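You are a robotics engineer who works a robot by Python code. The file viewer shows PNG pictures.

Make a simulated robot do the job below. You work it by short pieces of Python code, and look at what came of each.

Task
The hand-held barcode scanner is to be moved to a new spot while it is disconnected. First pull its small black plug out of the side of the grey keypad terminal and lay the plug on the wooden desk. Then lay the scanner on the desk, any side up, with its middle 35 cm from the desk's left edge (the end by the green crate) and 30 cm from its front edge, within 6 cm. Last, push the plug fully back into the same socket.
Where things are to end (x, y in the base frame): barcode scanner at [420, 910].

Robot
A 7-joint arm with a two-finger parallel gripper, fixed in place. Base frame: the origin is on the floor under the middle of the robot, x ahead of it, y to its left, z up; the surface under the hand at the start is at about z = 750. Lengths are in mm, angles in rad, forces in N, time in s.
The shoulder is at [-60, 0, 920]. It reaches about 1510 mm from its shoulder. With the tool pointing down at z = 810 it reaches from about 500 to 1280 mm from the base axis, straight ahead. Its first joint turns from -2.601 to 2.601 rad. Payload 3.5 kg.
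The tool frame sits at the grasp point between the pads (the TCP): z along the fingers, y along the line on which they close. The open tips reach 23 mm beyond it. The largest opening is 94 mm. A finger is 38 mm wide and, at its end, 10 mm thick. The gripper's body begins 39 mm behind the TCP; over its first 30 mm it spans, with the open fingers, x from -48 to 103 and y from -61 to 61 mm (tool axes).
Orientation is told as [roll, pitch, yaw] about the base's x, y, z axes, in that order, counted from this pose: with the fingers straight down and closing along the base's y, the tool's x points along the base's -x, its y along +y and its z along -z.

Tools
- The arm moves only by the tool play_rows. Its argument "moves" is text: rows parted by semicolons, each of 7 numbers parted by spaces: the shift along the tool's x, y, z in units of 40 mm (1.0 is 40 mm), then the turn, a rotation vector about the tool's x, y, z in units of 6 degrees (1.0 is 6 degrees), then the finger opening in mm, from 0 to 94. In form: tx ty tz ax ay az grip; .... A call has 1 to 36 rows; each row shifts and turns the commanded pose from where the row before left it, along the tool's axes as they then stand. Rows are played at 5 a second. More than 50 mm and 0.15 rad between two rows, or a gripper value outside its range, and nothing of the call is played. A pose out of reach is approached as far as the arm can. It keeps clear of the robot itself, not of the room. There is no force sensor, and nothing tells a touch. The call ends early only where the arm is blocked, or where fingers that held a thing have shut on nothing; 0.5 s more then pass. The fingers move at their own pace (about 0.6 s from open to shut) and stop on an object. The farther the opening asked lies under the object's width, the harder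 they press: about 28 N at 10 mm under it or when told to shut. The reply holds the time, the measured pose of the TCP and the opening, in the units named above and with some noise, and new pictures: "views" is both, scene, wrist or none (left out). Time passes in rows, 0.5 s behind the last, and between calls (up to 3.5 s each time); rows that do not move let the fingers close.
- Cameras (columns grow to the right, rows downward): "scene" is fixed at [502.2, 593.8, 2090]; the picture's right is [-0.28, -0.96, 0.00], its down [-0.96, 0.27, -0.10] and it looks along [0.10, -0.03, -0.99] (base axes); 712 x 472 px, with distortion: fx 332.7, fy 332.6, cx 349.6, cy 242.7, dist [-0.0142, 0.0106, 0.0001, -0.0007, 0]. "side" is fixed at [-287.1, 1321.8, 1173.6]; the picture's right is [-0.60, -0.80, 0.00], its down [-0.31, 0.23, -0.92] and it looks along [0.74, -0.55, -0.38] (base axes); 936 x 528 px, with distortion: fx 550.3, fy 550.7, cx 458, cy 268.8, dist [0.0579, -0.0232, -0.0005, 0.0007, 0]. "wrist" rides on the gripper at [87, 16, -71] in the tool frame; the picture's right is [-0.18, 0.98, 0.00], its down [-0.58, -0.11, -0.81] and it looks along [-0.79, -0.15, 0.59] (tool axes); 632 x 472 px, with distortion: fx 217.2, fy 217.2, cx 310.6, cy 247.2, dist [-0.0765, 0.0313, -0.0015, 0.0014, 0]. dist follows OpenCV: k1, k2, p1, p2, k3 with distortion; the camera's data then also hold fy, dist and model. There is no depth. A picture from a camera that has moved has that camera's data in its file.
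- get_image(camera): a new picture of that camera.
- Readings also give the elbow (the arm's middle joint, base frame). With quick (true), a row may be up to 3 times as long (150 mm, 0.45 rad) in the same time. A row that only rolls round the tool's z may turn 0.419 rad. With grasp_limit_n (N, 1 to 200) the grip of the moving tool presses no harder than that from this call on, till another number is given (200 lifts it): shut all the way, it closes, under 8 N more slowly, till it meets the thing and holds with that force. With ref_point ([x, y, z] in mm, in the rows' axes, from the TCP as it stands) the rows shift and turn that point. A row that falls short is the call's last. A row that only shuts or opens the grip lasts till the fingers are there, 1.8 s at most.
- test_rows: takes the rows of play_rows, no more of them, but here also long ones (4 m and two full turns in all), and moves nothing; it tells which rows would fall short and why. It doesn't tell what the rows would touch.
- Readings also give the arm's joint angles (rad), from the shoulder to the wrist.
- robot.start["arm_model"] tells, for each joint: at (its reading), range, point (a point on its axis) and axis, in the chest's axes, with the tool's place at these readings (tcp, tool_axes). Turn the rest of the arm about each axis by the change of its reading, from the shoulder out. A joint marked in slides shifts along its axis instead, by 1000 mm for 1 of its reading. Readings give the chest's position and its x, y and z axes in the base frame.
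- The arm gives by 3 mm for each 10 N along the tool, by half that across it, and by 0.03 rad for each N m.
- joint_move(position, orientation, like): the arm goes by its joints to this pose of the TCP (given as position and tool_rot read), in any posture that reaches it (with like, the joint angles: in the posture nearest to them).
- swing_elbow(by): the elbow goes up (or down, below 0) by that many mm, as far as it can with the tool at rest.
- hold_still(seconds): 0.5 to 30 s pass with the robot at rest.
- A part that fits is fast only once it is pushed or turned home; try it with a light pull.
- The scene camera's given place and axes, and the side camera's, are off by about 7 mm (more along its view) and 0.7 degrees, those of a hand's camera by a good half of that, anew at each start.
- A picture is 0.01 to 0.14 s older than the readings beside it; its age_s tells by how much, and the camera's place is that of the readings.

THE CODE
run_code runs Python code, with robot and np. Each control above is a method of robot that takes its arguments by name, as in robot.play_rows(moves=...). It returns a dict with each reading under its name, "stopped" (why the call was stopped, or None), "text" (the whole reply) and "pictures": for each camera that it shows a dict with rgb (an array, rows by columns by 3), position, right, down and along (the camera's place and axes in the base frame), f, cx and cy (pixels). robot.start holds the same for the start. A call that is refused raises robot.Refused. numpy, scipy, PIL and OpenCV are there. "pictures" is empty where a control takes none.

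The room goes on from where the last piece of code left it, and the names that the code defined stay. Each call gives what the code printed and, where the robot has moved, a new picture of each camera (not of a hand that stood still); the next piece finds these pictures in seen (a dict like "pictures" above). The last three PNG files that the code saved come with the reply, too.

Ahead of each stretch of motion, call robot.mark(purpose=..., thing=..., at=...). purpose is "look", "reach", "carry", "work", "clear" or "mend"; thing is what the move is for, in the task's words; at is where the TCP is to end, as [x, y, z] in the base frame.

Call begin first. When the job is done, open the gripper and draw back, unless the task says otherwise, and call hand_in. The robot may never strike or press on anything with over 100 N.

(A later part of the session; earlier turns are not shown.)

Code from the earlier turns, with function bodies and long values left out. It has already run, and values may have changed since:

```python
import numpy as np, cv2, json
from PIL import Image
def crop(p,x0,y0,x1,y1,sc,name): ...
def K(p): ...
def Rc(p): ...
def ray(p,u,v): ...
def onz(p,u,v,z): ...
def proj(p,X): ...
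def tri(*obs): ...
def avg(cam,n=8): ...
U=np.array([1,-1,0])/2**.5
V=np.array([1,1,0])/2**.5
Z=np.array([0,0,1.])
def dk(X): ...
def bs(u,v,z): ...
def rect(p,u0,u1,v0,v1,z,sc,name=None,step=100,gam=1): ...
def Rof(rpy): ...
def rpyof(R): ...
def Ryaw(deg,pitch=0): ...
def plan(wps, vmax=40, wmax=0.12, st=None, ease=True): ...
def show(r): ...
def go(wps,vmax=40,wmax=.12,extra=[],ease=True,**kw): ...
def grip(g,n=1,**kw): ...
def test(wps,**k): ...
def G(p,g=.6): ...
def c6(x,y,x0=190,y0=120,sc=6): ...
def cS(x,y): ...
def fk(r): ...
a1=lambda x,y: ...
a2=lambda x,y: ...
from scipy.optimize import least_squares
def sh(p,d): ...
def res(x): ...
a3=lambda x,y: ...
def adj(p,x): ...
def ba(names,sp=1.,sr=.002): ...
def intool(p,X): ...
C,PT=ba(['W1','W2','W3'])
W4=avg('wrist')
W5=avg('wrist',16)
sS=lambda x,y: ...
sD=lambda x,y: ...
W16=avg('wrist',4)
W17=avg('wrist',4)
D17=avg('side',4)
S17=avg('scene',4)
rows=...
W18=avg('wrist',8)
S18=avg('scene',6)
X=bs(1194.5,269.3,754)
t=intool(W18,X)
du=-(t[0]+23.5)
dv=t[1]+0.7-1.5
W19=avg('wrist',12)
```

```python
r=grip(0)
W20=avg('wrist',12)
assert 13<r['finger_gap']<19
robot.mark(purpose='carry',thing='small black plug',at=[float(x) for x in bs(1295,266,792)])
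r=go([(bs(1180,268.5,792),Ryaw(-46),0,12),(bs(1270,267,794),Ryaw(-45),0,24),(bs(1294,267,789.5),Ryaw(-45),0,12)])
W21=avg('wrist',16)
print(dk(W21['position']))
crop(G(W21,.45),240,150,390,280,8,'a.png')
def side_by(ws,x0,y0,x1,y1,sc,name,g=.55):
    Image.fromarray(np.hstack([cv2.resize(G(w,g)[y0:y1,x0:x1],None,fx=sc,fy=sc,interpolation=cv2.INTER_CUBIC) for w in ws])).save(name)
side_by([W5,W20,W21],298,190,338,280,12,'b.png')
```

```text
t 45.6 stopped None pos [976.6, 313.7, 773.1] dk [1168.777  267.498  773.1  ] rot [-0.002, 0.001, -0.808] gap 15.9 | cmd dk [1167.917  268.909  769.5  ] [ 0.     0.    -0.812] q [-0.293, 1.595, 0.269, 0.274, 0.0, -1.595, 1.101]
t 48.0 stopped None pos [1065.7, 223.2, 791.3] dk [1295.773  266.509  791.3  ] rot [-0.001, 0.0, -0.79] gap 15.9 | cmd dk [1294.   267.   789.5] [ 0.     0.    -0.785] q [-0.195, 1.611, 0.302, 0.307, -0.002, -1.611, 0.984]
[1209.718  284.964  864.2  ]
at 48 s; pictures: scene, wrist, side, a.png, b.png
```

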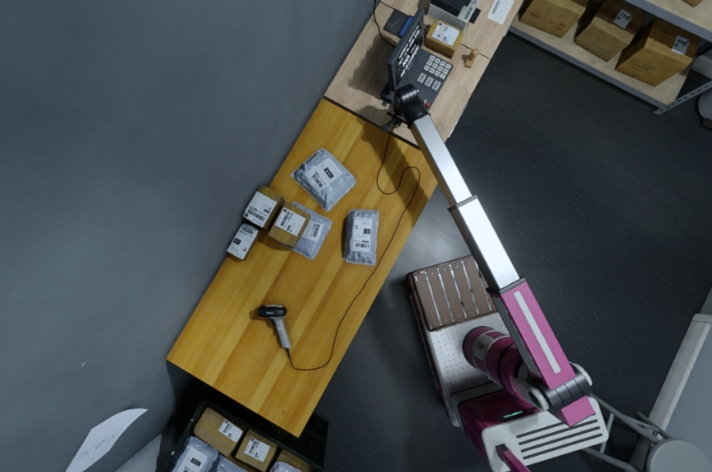

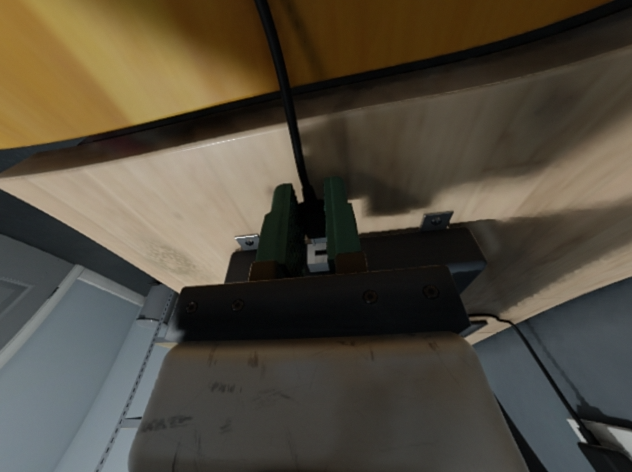

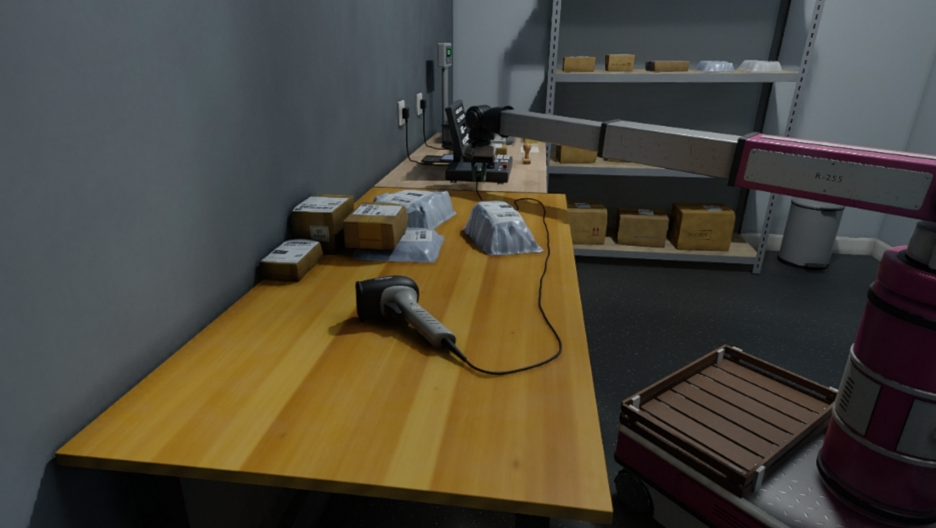

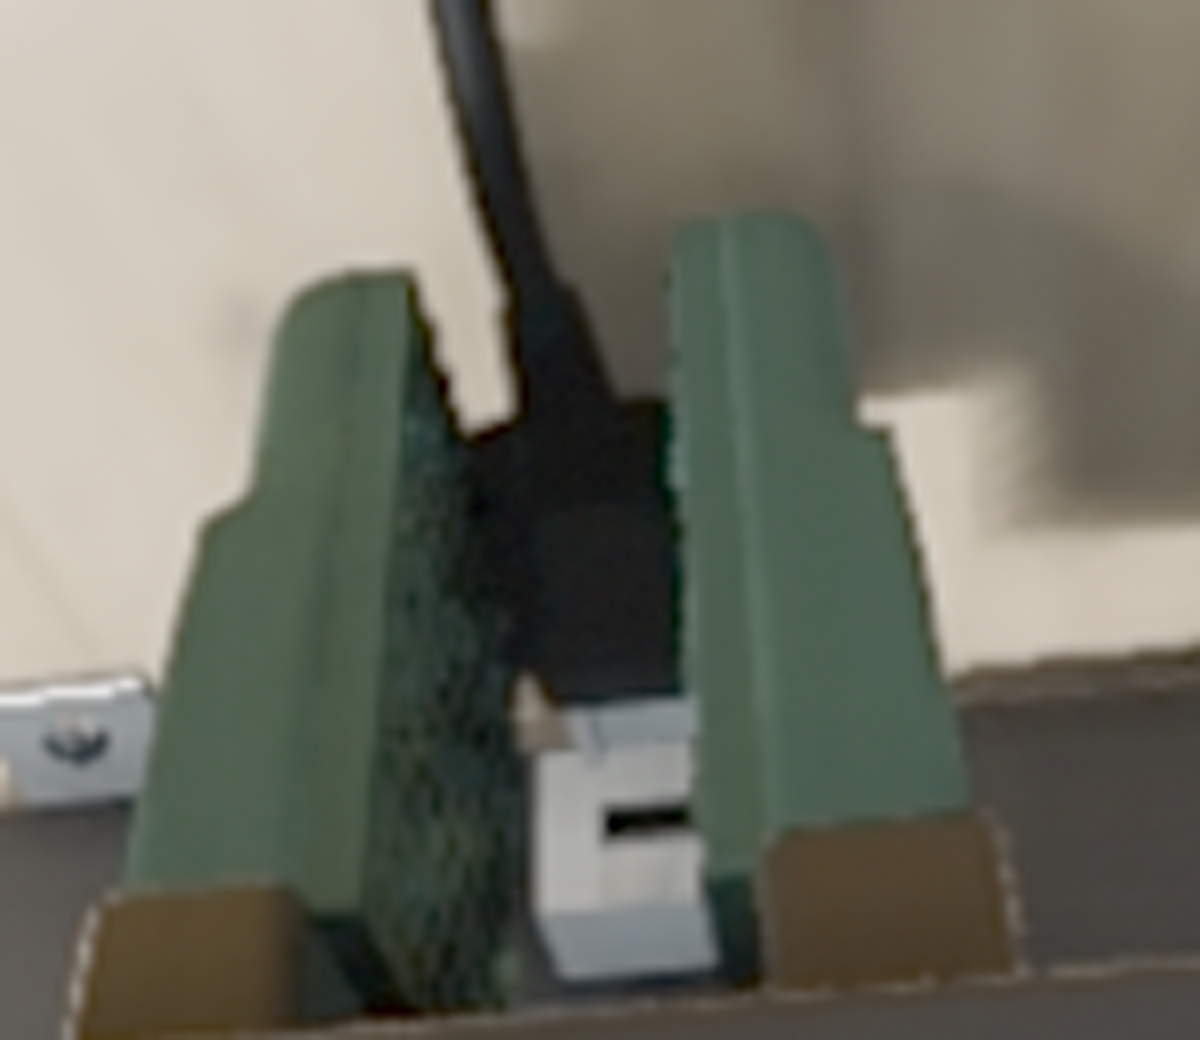

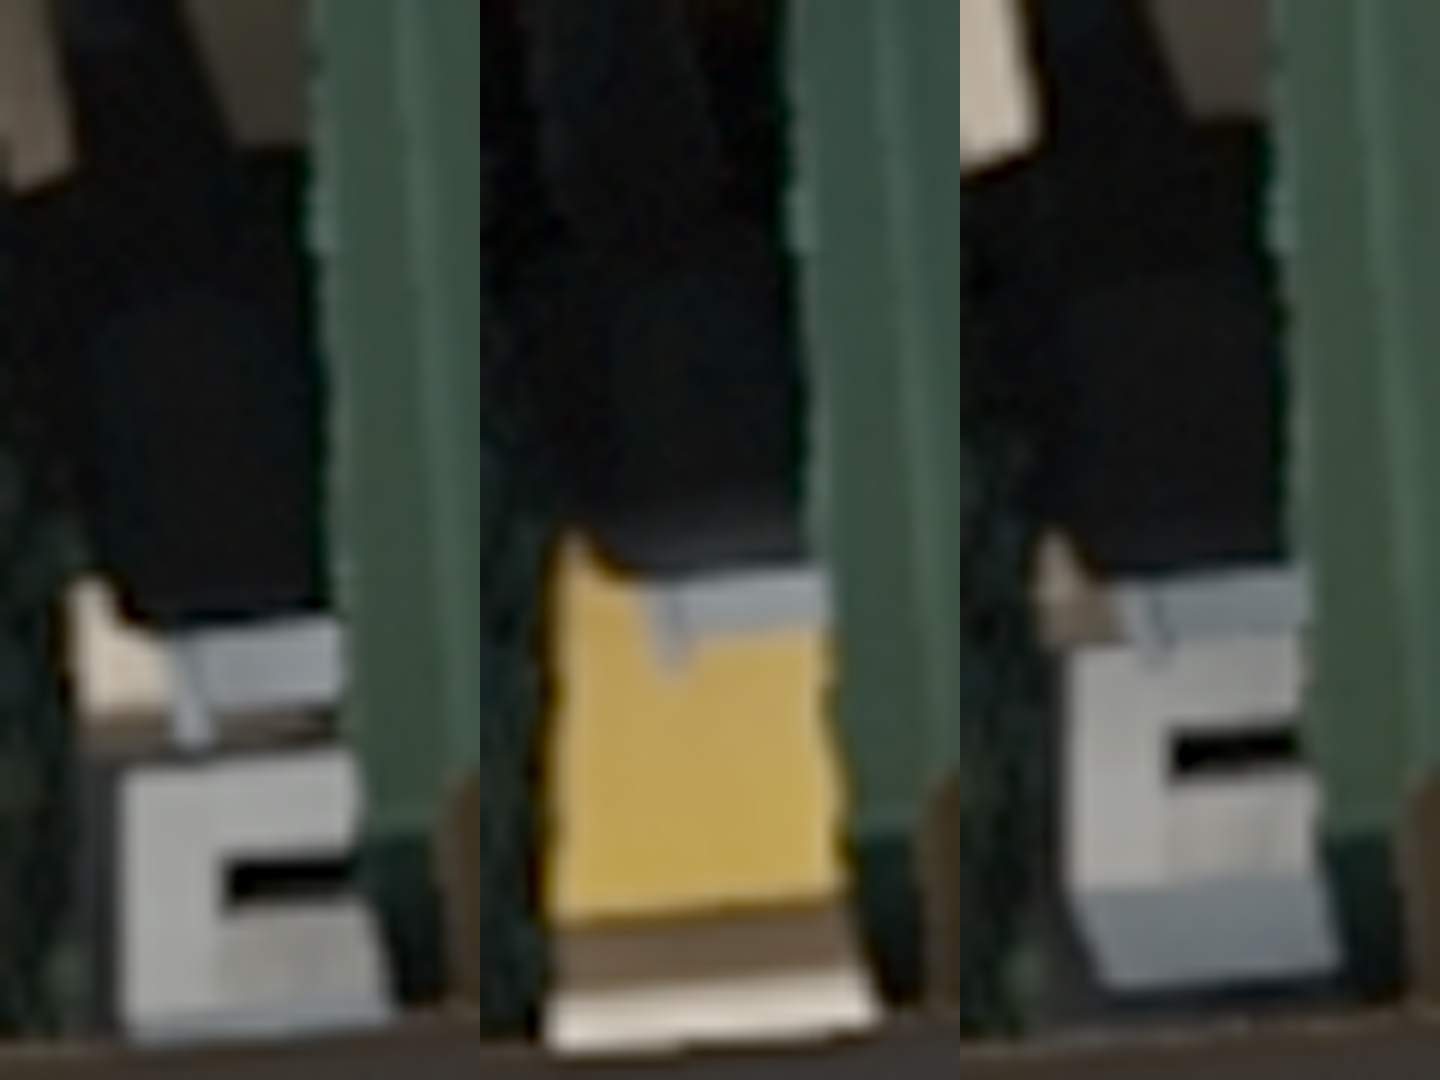

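```python
def patch(p,c,e1,e2,h1,h2,sc=6):
    a=np.arange(-h1,h1,1/sc);b=np.arange(-h2,h2,1/sc);aa,bb=np.meshgrid(a,b)
    X=c+aa[...,None]*e1+bb[...,None]*e2
    q=proj(p,X.reshape(-1,3)).reshape(*aa.shape,2).astype(np.float32)
    return cv2.remap((p['rgbf']/255).astype(np.float32)**.6,q[...,0],q[...,1],cv2.INTER_CUBIC)
def match(p0,p1,c,e1,e2,h1,h2,m=6,sc=6):
    t=patch(p0,c,e1,e2,h1,h2,sc);im=patch(p1,c,e1,e2,h1+m,h2+m,sc)
    R=cv2.matchTemplate(im,t,cv2.TM_CCOEFF_NORMED);_,mx,_,(x,y)=cv2.minMaxLoc(R)
    d1=x/sc-m;d2=y/sc-m
    return proj(p1,c+d1*e1+d2*e2)[0],mx,(d1,d2),np.hstack([t,patch(p1,c+d1*e1+d2*e2,e1,e2,h1,h2,sc)])
REF=C['W3']
tabL=onz(REF,235.5,230.5,748);tabR=PT['screw'];print(dk(tabL),dk(tabR))
stain=onz(REF,152,248,746);knot=onz(REF,256.5,165,746);print(dk(stain),dk(knot))
FE=[(tabL+U*-2-V*4,U,V,11,9),(tabR-U*2+V*2,U,V,11,12),(stain,U,V,25,25)]
def reg(p,save=None,fe=None):
    ob=[];ims=[]
    for c,e1,e2,h1,h2 in (fe or FE):
        q,mx,d,im=match(REF,p,c,e1,e2,h1,h2);ob.append((c,q));ims.append(cv2.resize(im,(600,300)));print('   ',round(mx,2),np.round(d,2))
    def res(x):
        pp=adj(p,x*[1,1,1,.001,.001,.001]);return np.r_[np.concatenate([(proj(pp,c)[0]-q)/.2 for c,q in ob]),x[:3]/1.5,x[3:]/2.5]
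    o=least_squares(res,np.zeros(6));print('  adj',o.x,'res',o.fun[:-6]*.2)
    if save: Image.fromarray((np.clip(np.vstack(ims),0,1)*255).astype(np.uint8)).save(save)
    return adj(p,o.x*[1,1,1,.001,.001,.001])
A4=reg(W4,'a.png');A5=reg(W5);A21=reg(W21,'b.png')
SC=bs(1343.8,268.1,769)
for n,p in [('W4',A4),('W5',A5),('W21',A21)]: print(n,intool(p,SC))
ims=[]
for p in [C['W2'],REF,A4,A5,A21]:
    im=(np.clip(patch(p,SC,V,-Z,16,22,10),0,1)*255).astype(np.uint8).copy()
    for y in (-9.5,0,9.5):
        for x in (-12.3,-6,0,6,12.3): cv2.drawMarker(im,(int((16+x)*10),int((22+y)*10)),(255,0,255),0,7)
    ims.append(im)
Image.fromarray(np.hstack(ims)).save('c.png')
```

```text
[1349.04   202.112  748.   ] [1348.315  357.662  747.746]
[1358.81  112.45  746.  ] [1298.698  239.701  746.   ]
    0.97 [ 0.5  -0.67]
    0.98 [1.  1.5]
    0.99 [ 0.33 -1.  ]
  adj [ 0.708 -0.075 -1.395 -1.71   1.84   0.103] res [ 0.124  0.004 -0.048 -0.043 -0.082  0.043]
    0.93 [-0.5   0.17]
    0.85 [1.33 2.17]
    0.98 [-0.67  0.33]
  adj [ 1.181 -0.457 -1.269 -3.515  3.709  1.012] res [ 0.215  0.22  -0.088 -0.166 -0.142 -0.041]
    0.94 [0.33 0.33]
    0.87 [1.   1.67]
    0.99 [ 0.33 -0.17]
  adj [ 0.474 -0.846 -0.938 -0.955  1.309  0.906] res [ 0.014  0.097 -0.025 -0.068  0.004 -0.03 ]
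W4 [-23.917   1.234  18.673]
W5 [-53.251   0.213  18.105]
W21 [-46.585   0.798  23.441]
at 48 s; pictures: a.png, b.png, c.png
```

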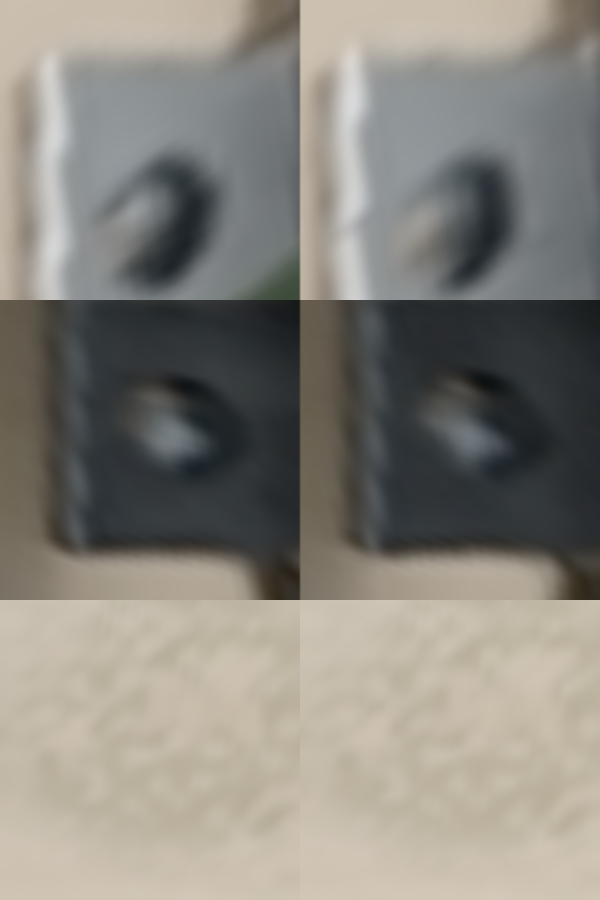

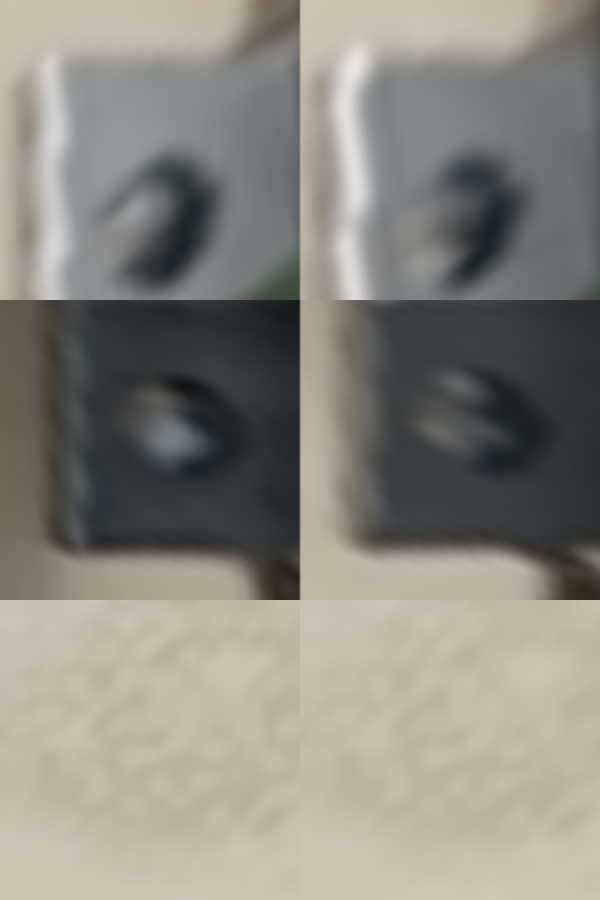

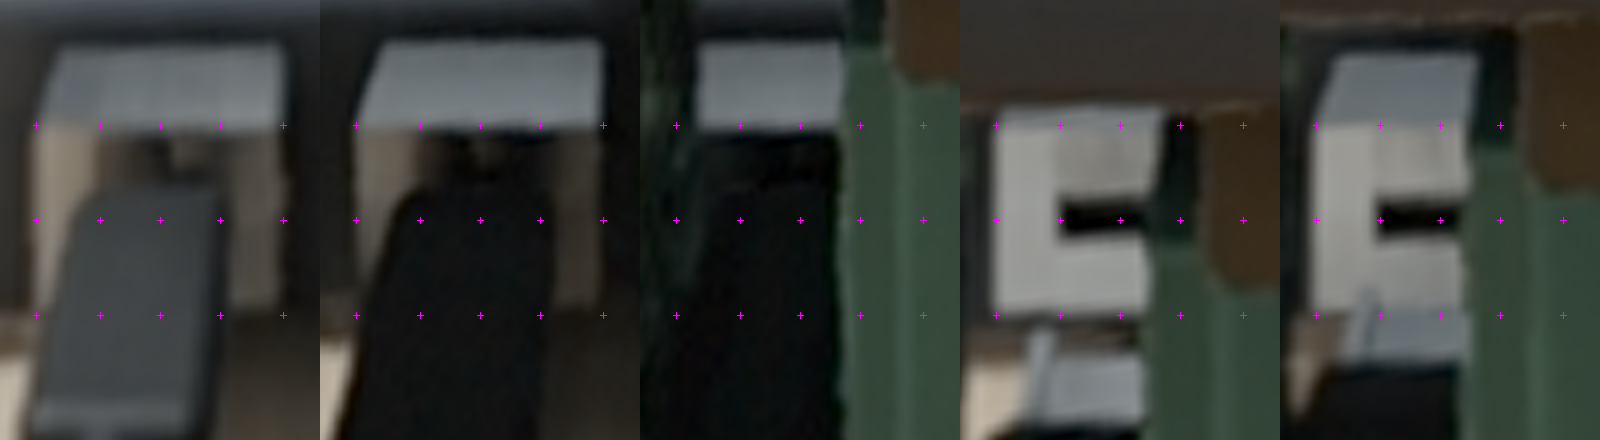

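```python
robot.mark(purpose='work',thing='small black plug',at=[float(x) for x in bs(1319,266,792)])
r=go([(bs(1302.5,266.6,788.7),Ryaw(-45),0,5)])
def look(name='a.png',others=[]):
    w=avg('wrist',16);A=reg(w);print('socket in tool',intool(A,SC))
    ims=[]
    for p in others+[A]:
        im=(np.clip(patch(p,SC,V,-Z,16,22,14),0,1)*255).astype(np.uint8).copy()
        for y in (-9.5,0,9.5):
            for x in (-12.3,-6,0,6,12.3): cv2.drawMarker(im,(int((16+x)*14),int((22+y)*14)),(255,0,255),0,7)
        ims.append(im)
    Image.fromarray(np.hstack(ims)).save(name);return w,A
W22,A22=look('a.png',[A4,A21])
side_by([W5,W21,W22],298,190,338,280,12,'b.png')
```

```text
t 49.0 stopped None pos [1072.1, 216.1, 790.4] dk [1305.319  266.014  790.4  ] rot [-0.001, 0.0, -0.79] gap 15.9 | cmd dk [1302.5  266.6  788.7] [ 0.     0.    -0.785] q [-0.188, 1.609, 0.304, 0.309, -0.002, -1.611, 0.977]
    0.97 [ 0.33 -0.67]
    0.89 [0.83 0.33]
    0.99 [ 0.17 -0.67]
  adj [ 0.161  0.363 -0.643 -1.171  1.318  0.52 ] res [ 0.086  0.024 -0.028 -0.045 -0.057  0.024]
socket in tool [-38.781   1.088  22.082]
at 49 s; pictures: scene, wrist, side, a.png, b.png
```

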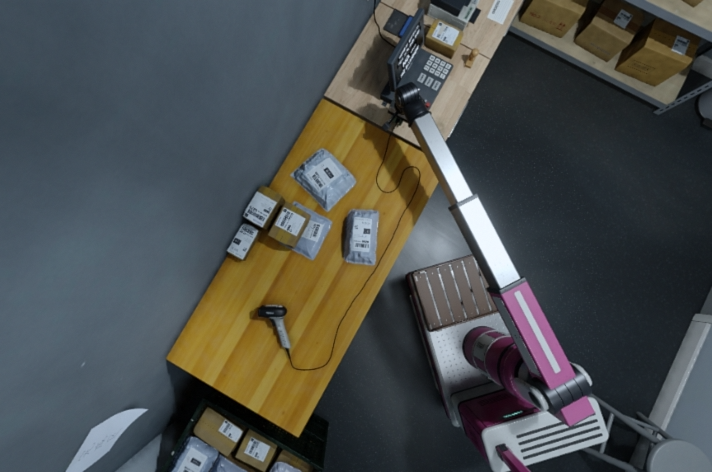

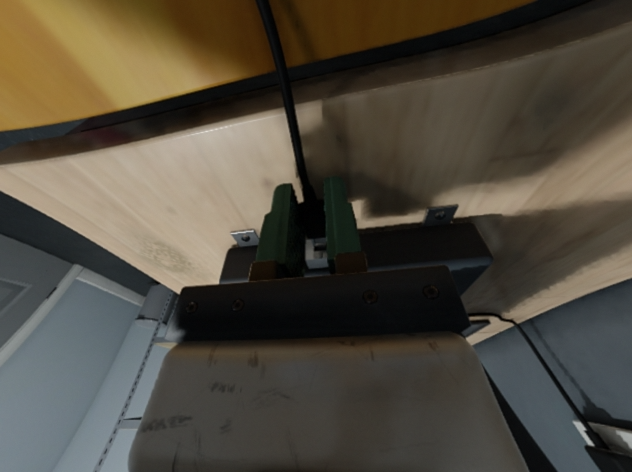

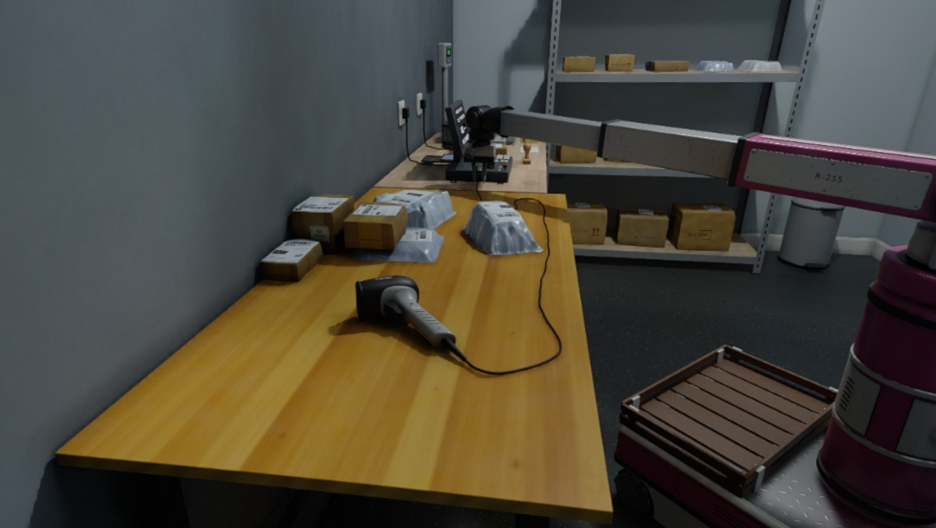

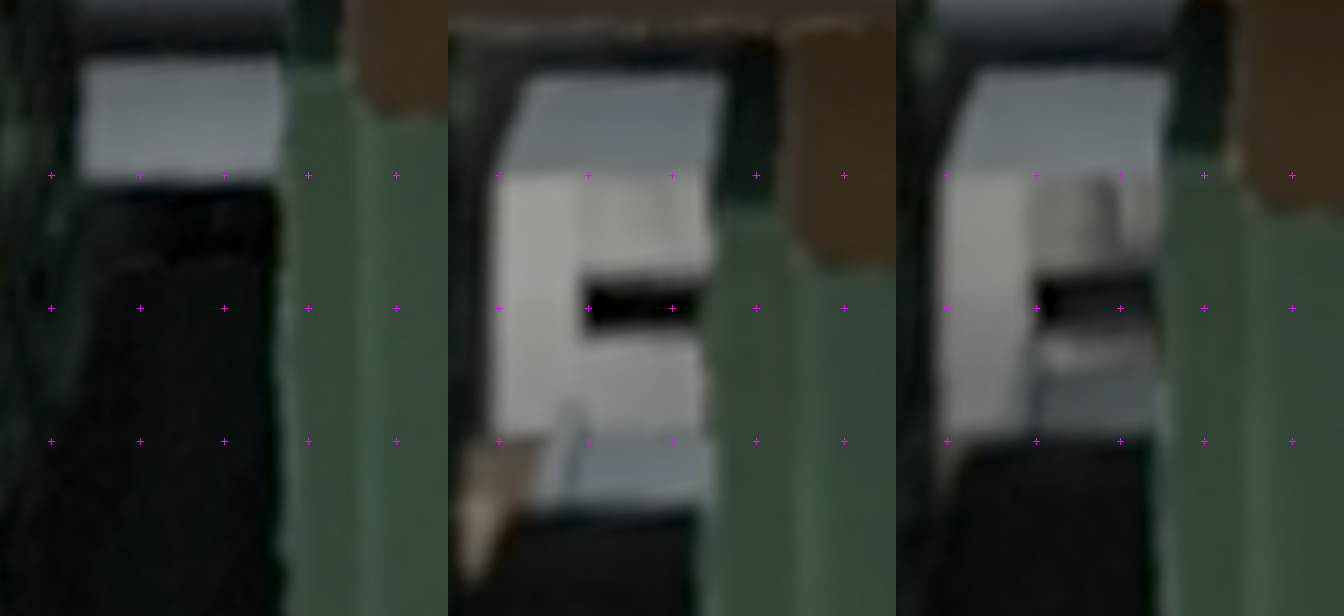

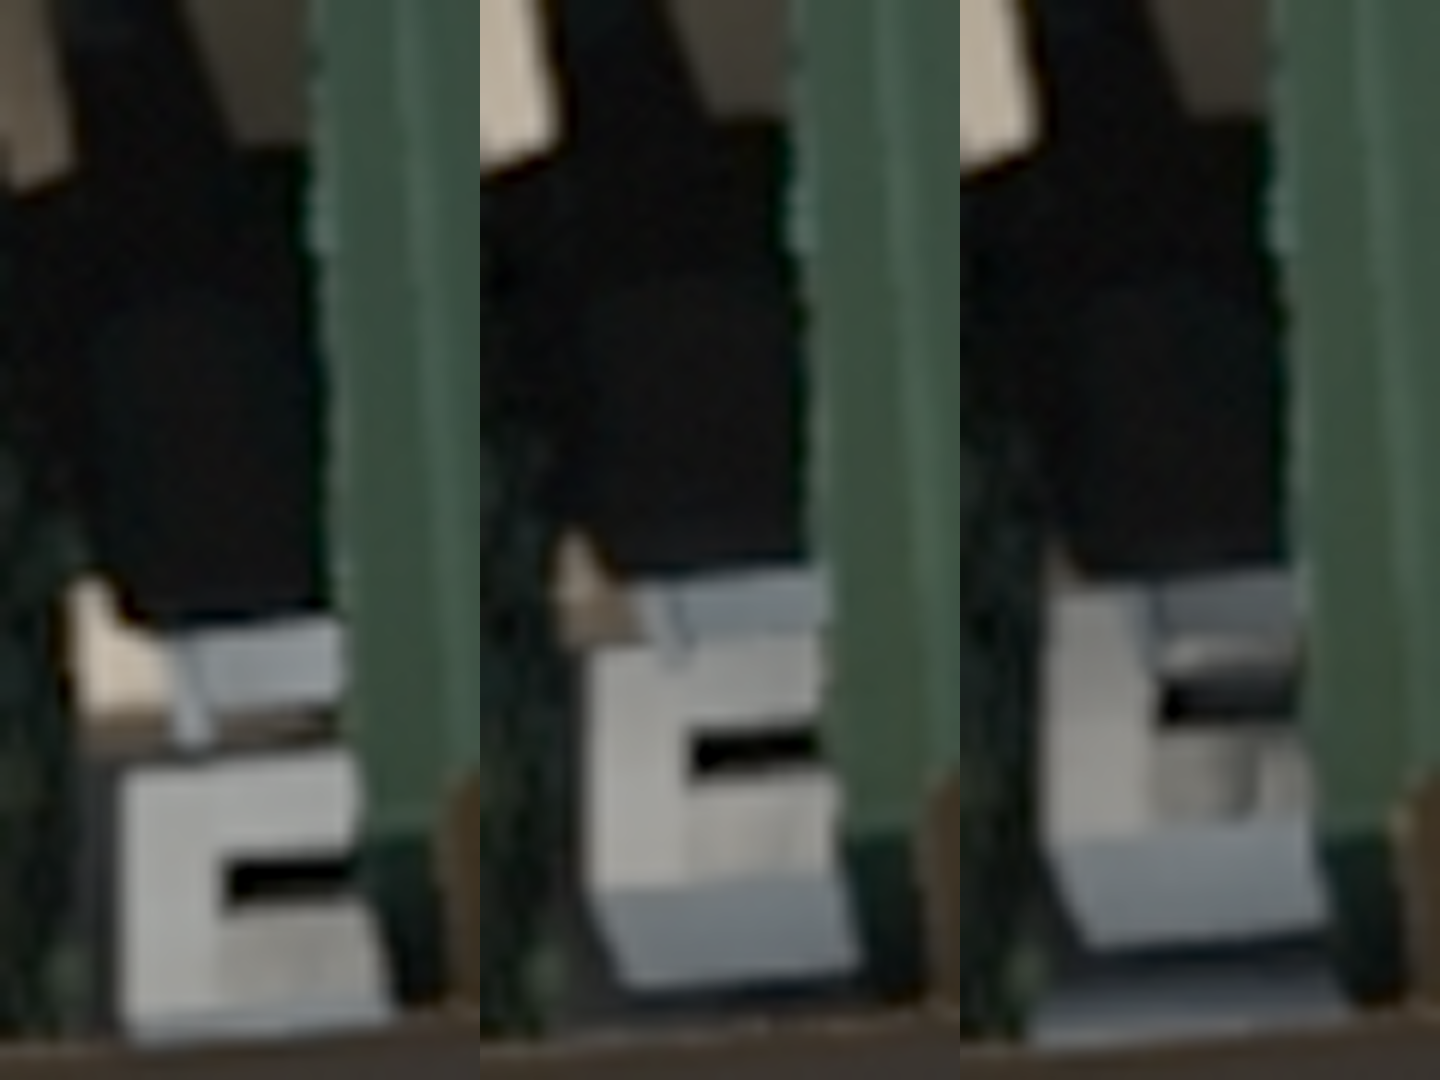

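```python
r=go([(bs(1303.5,266.6,789.4),Ryaw(-45),0,2),(bs(1311,266.6,789.4),Ryaw(-45),0,3)])
W23,A23=look('a.png',[A4,A22])
side_by([W4,W22,W23],298,190,338,280,12,'b.png')
```

```text
t 50.4 stopped None pos [1074.6, 214.2, 792.7] dk [1308.43   266.438  792.7  ] rot [-0.002, 0.007, -0.786] gap 15.9 | cmd dk [1311.   266.6  789.4] [ 0.     0.    -0.785] q [-0.185, 1.611, 0.305, 0.311, 0.005, -1.616, 0.972]
    0.97 [-0.33  1.17]
    0.94 [0.33 1.  ]
    0.99 [-0.67  1.67]
  adj [-0.131 -0.822  0.1   -1.581  1.504  1.138] res [ 0.008  0.038 -0.014 -0.056 -0.005  0.032]
socket in tool [-34.165   0.543  23.479]
at 50 s; pictures: scene, wrist, side, a.png, b.png
```

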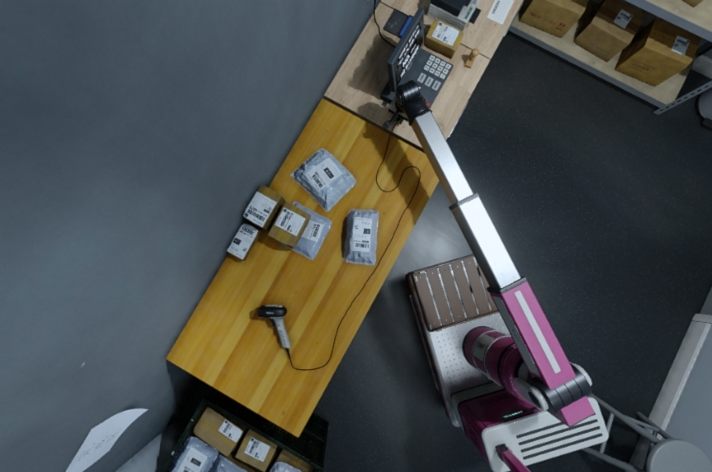

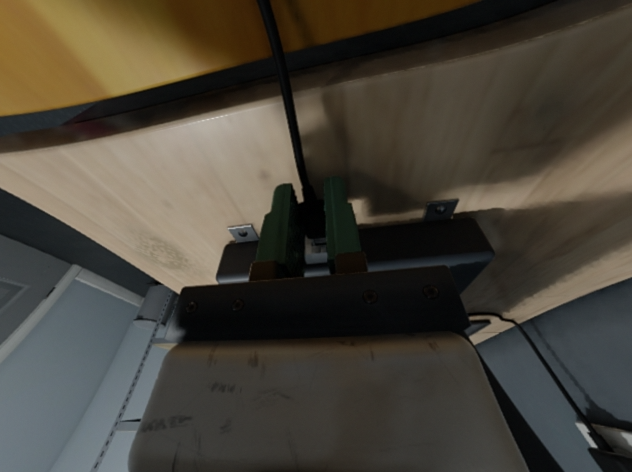

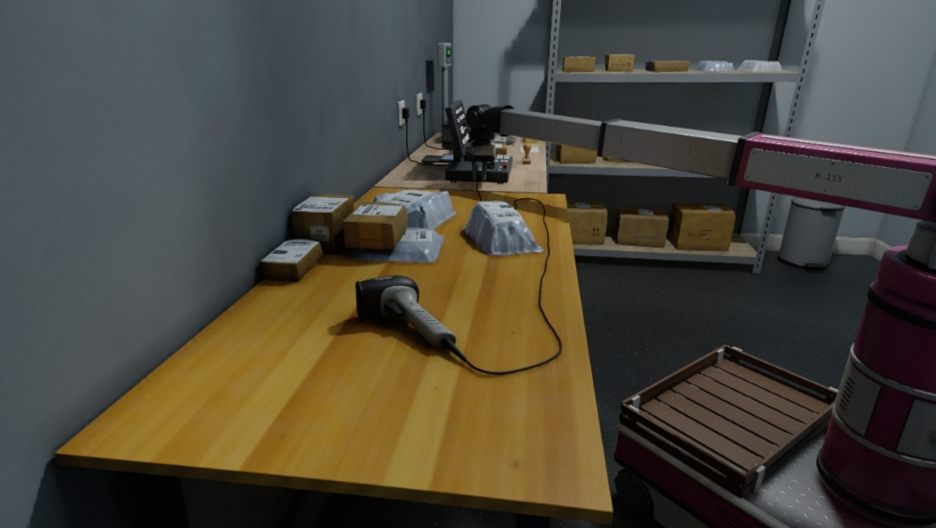

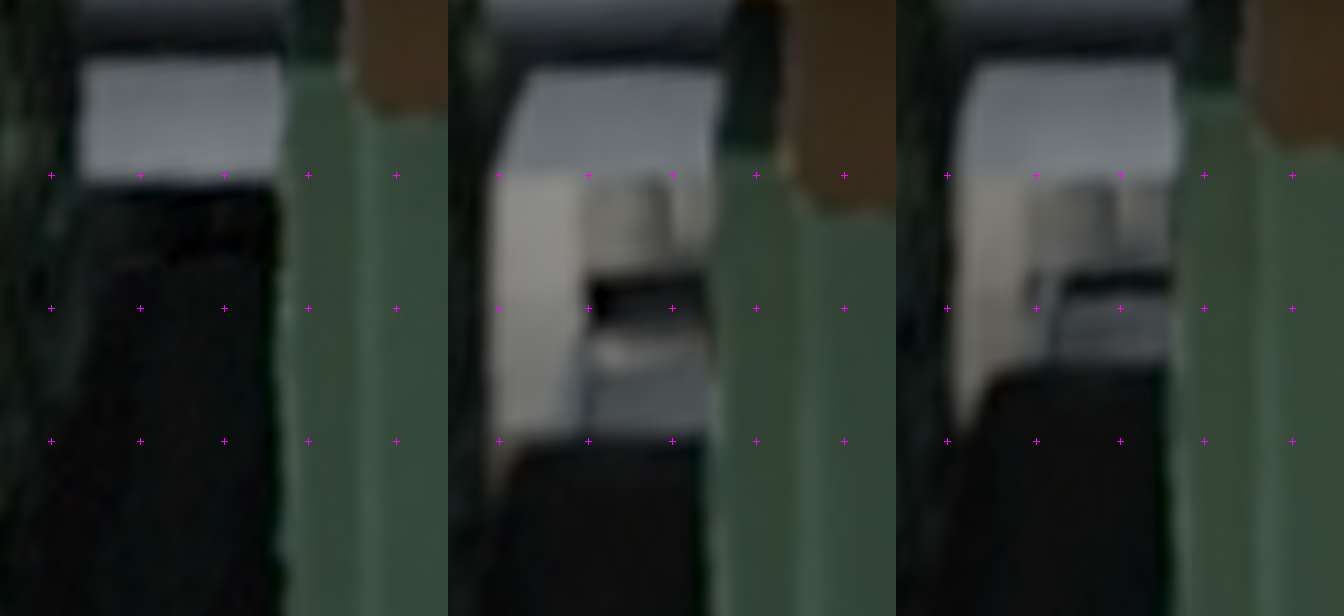

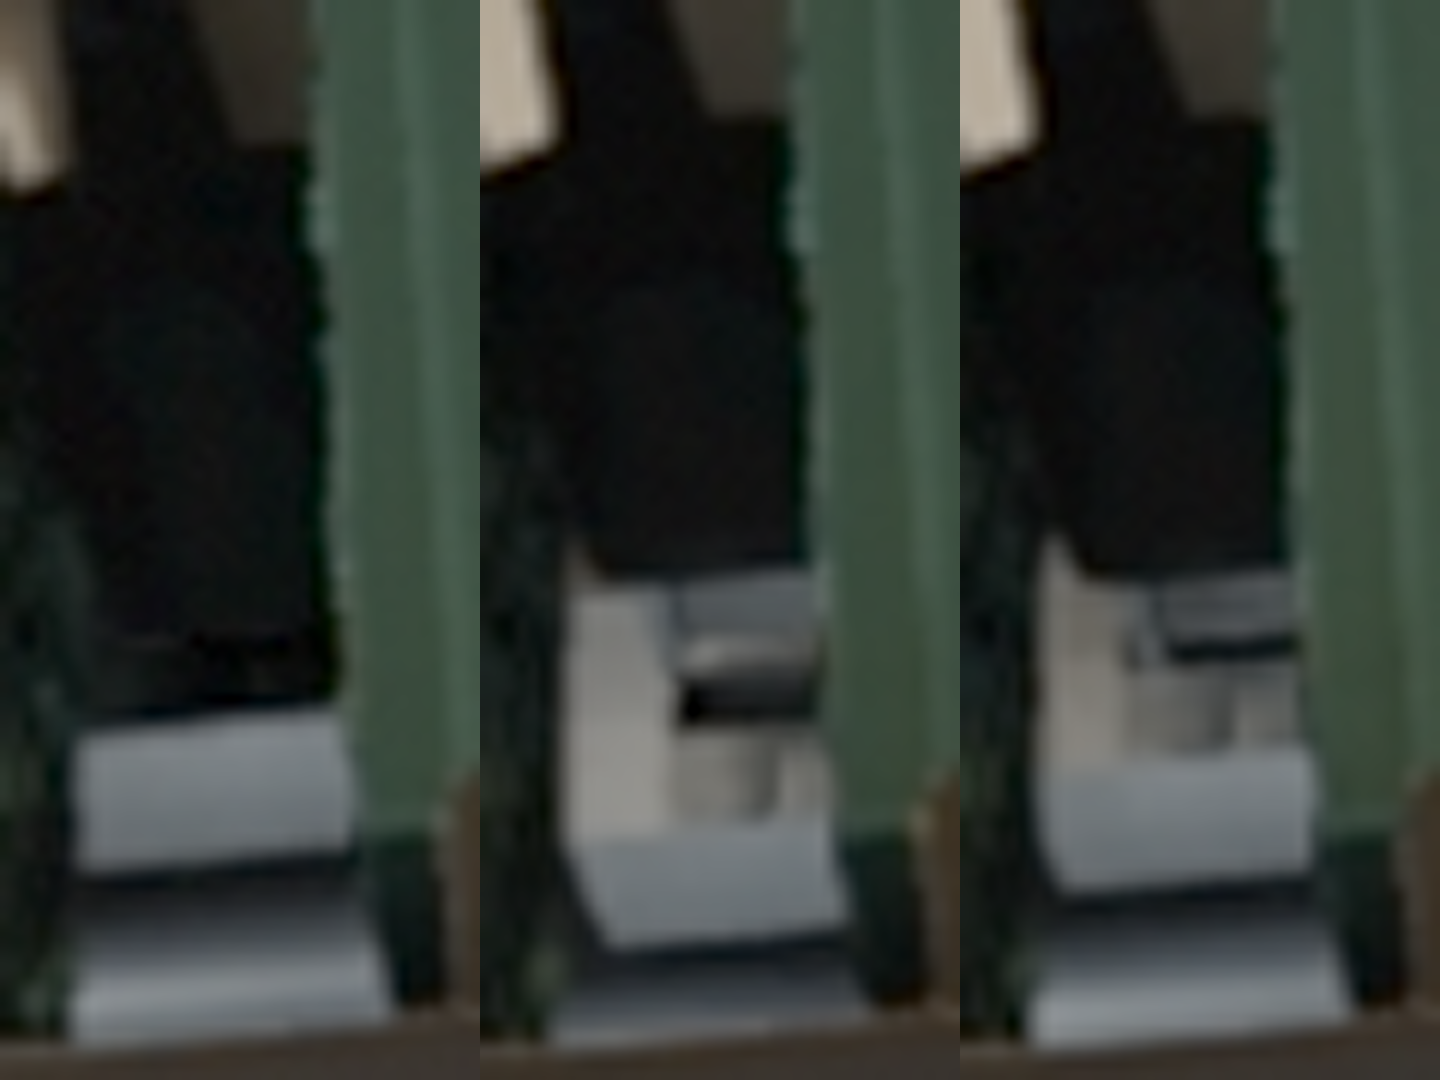

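```python
W23=avg('wrist',64)
def zoom(ws,x0,y0,x1,y1,sc,name,lo=0,hi=140,interp=cv2.INTER_LANCZOS4):
    Image.fromarray(np.hstack([cv2.resize(np.clip((w['rgbf'][y0:y1,x0:x1]-lo)/(hi-lo),0,1).astype(np.float32)**.7*255,None,fx=sc,fy=sc,interpolation=interp).clip(0,255).astype(np.uint8) for w in ws])).save(name)
zoom([W20,W22,W23],305,232,329,258,22,'a.png')
zoom([W20,W22,W23],305,232,329,258,22,'b.png',interp=cv2.INTER_NEAREST)
np.set_printoptions(linewidth=200)
print(W23['rgbf'][236:252,308:324].mean(2).round().astype(int))
print((W20['rgbf'][236:252,308:324,2]).round().astype(int))
Image.fromarray(np.hstack([cv2.resize(G(W18,.5)[135:205,300:340],None,fx=14,fy=14,interpolation=cv2.INTER_CUBIC),cv2.resize(G(W19,.5)[180:250,296:336],None,fx=14,fy=14,interpolation=cv2.INTER_CUBIC)])).save('c.png')
```

```text
[[ 1  2  2  2  2  2  3  3  3  4  4  3  3  3  3  2]
 [ 5  1  2  2  2  3  3  4  4  5  6  7  7 10 11 13]
 [22 15 13 11 11  8  8 11 13 15 17 20 23 27 29 32]
 [43 41 37 32 31 24 18 23 24 23 24 26 30 30 31 33]
 [47 47 46 42 38 29 17 22 23 22 23 24 26 27 27 31]
 [50 50 49 45 38 30 19 24 26 27 27 28 30 31 31 31]
 [50 50 47 38 33 32 23 21 25 26 27 29 30 31 27 22]
 [51 51 47 34 27 36 28 13 12 11  9  8  9  9  7  5]
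 [55 57 51 33 22 35 29 10  3  2  3  3  2  4  4  5]
 [64 64 59 39 24 33 33 24 16 15 18 19 17 19 20 23]
 [66 67 65 52 42 47 48 44 37 34 31 28 25 26 26 29]
 [68 69 67 59 49 50 50 47 41 38 34 30 28 35 35 35]
 [70 70 68 60 50 49 48 44 40 38 33 29 29 41 40 40]
 [73 72 70 60 49 48 47 45 42 39 33 28 29 46 46 45]
 [76 75 71 61 50 50 49 46 44 41 34 27 29 51 50 46]
 [78 77 73 62 53 53 50 46 42 39 33 26 31 52 50 45]]
[[  0   2   6   8  10  12  13  13  14  14  14  14  12  12  12  12]
 [  1   0   1   5   9  11  13  16  21  24  29  32  35  40  41  44]
 [ 19  12  16  21  28  29  34  45  54  59  68  74  80  88  91  96]
 [ 44  47  52  58  68  69  73  89  93  95  97  98  97  98  99 100]
 [ 40  46  56  67  78  78  76  92  95  96  97  97  97  95  96  95]
 [ 33  38  49  64  74  76  73  86  90  90  90  90  90  88  87  86]
 [ 33  36  44  59  72  78  73  77  80  80  78  77  76  75  76  77]
 [ 35  36  43  56  71  78  74  67  72  69  67  66  64  64  64  62]
 [ 36  37  42  53  66  73  71  61  58  53  50  48  47  48  48  47]
 [ 37  37  40  48  60  65  63  54  48  42  40  40  38  40  40  40]
 [ 37  36  38  44  52  59  57  49  42  38  38  38  38  39  40  41]
 [ 37  37  38  40  44  48  48  43  38  37  39  40  40  40  41  42]
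 [ 36  36  37  38  40  42  42  39  37  38  39  40  40  40  41  42]
 [ 35  36  38  38  38  38  39  38  37  38  40  40  41  41  41  42]
 [ 36  36  38  38  38  38  37  37  37  38  40  41  40  40  40  42]
 [ 36  36  38  38  38  38  38  37  37  38  39  40  40  40  40  41]]
at 50 s; pictures: a.png, b.png, c.png
```

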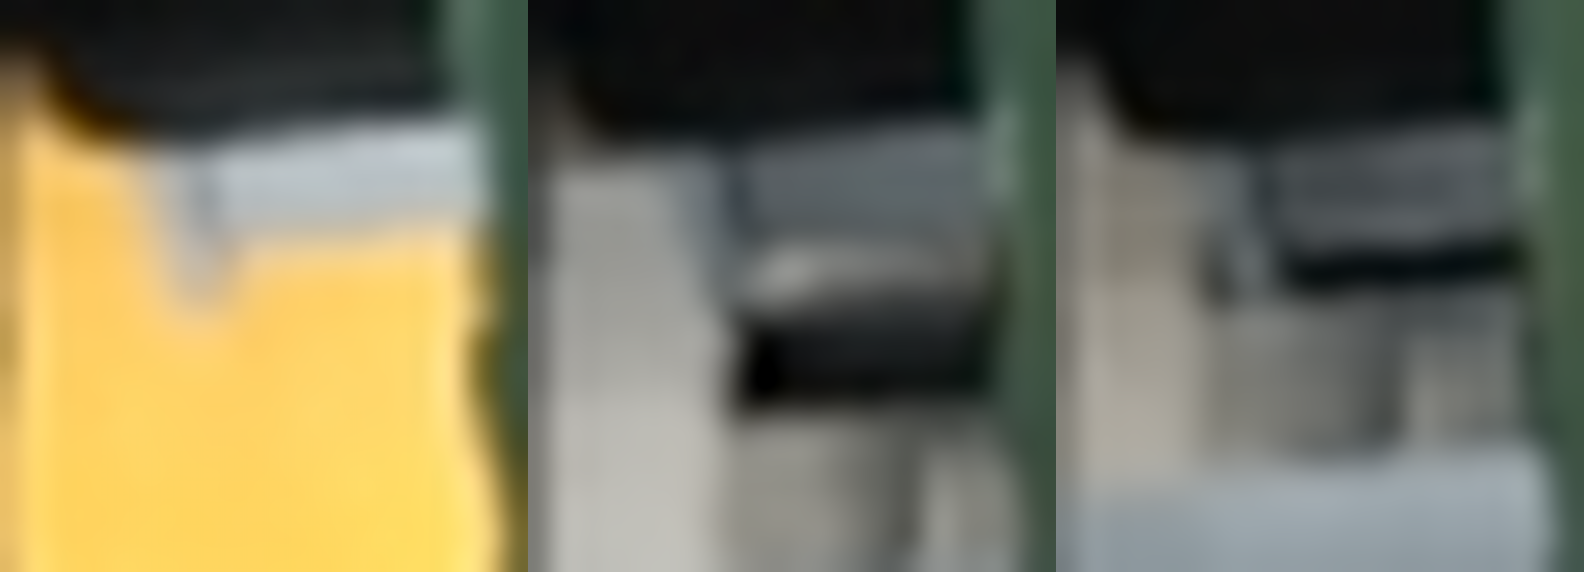

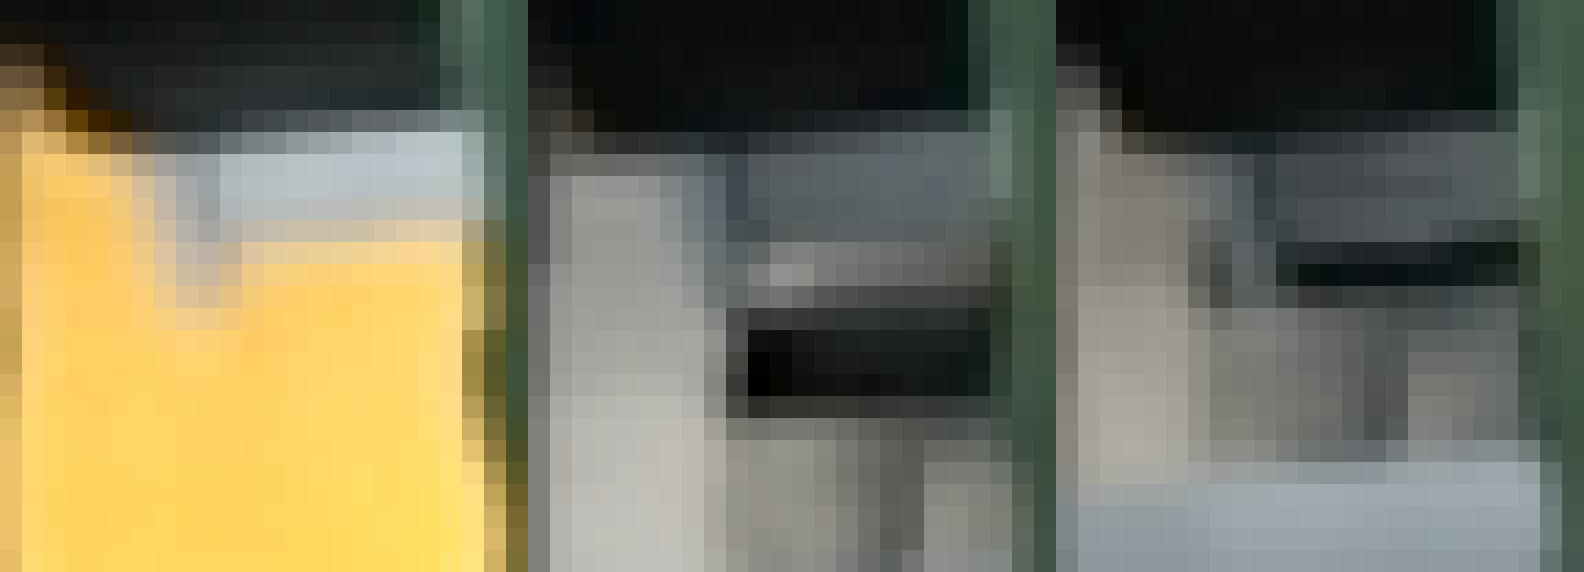

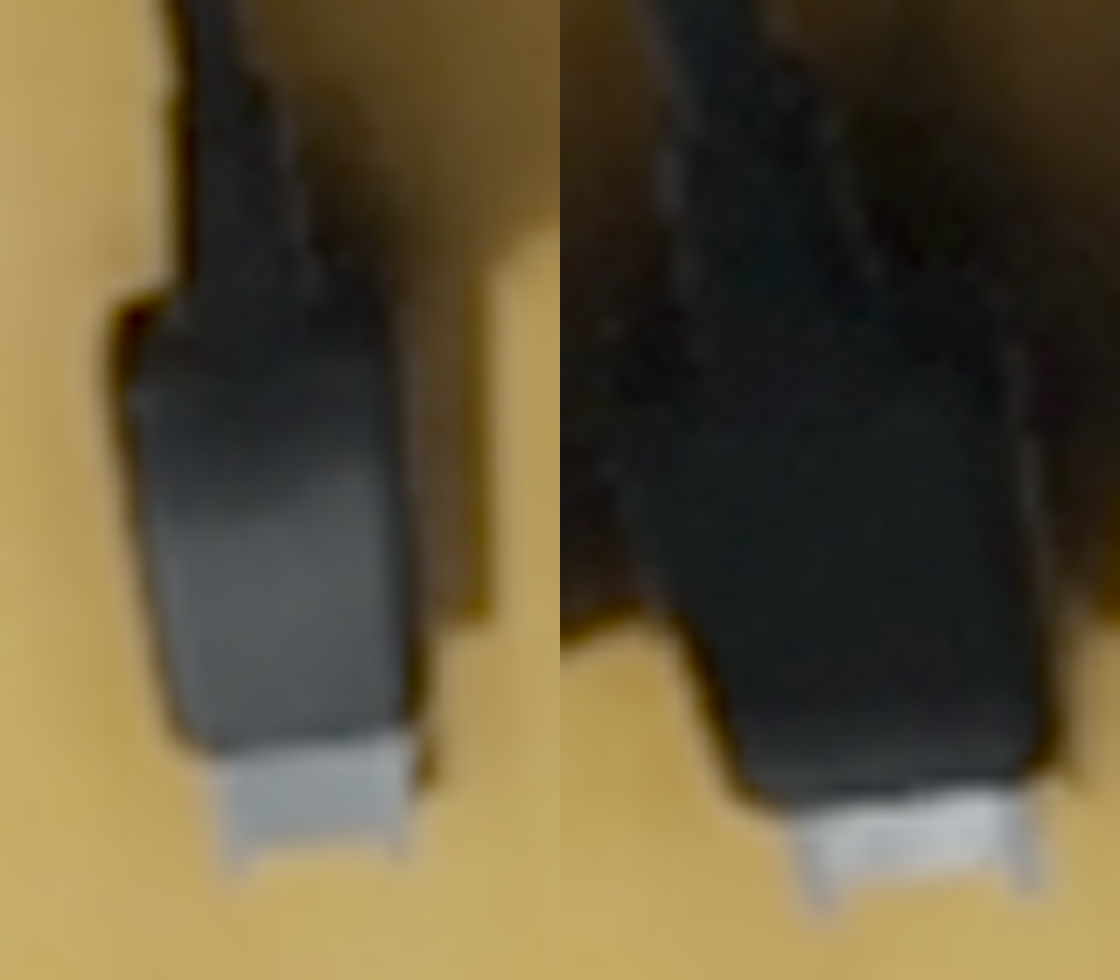

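```python
r=go([(bs(1309.8,265.6,788.9),Ryaw(-45),0,.6)],ease=False)
W24,A24=look('a.png',[A22,A23])
zoom([W22,W23,W24],305,228,329,258,22,'b.png')
```

```text
t 51.4 stopped None pos [1074.5, 211.9, 792.8] dk [1309.986  264.741  792.8  ] rot [0.004, -0.001, -0.784] gap 15.9 | cmd dk [1309.8  265.6  788.9] [ 0.     0.    -0.785] q [-0.183, 1.609, 0.305, 0.311, 0.003, -1.607, 0.967]
    0.97 [ 0.17 -1.33]
    0.93 [ 1.17 -0.17]
    0.99 [-0.17 -1.33]
  adj [ 0.178  0.934 -0.778 -1.786  1.967  2.151] res [ 0.081  0.071 -0.028 -0.092 -0.042  0.029]
socket in tool [-32.583   1.585  23.277]
at 51 s; pictures: scene, wrist, side, a.png, b.png
```

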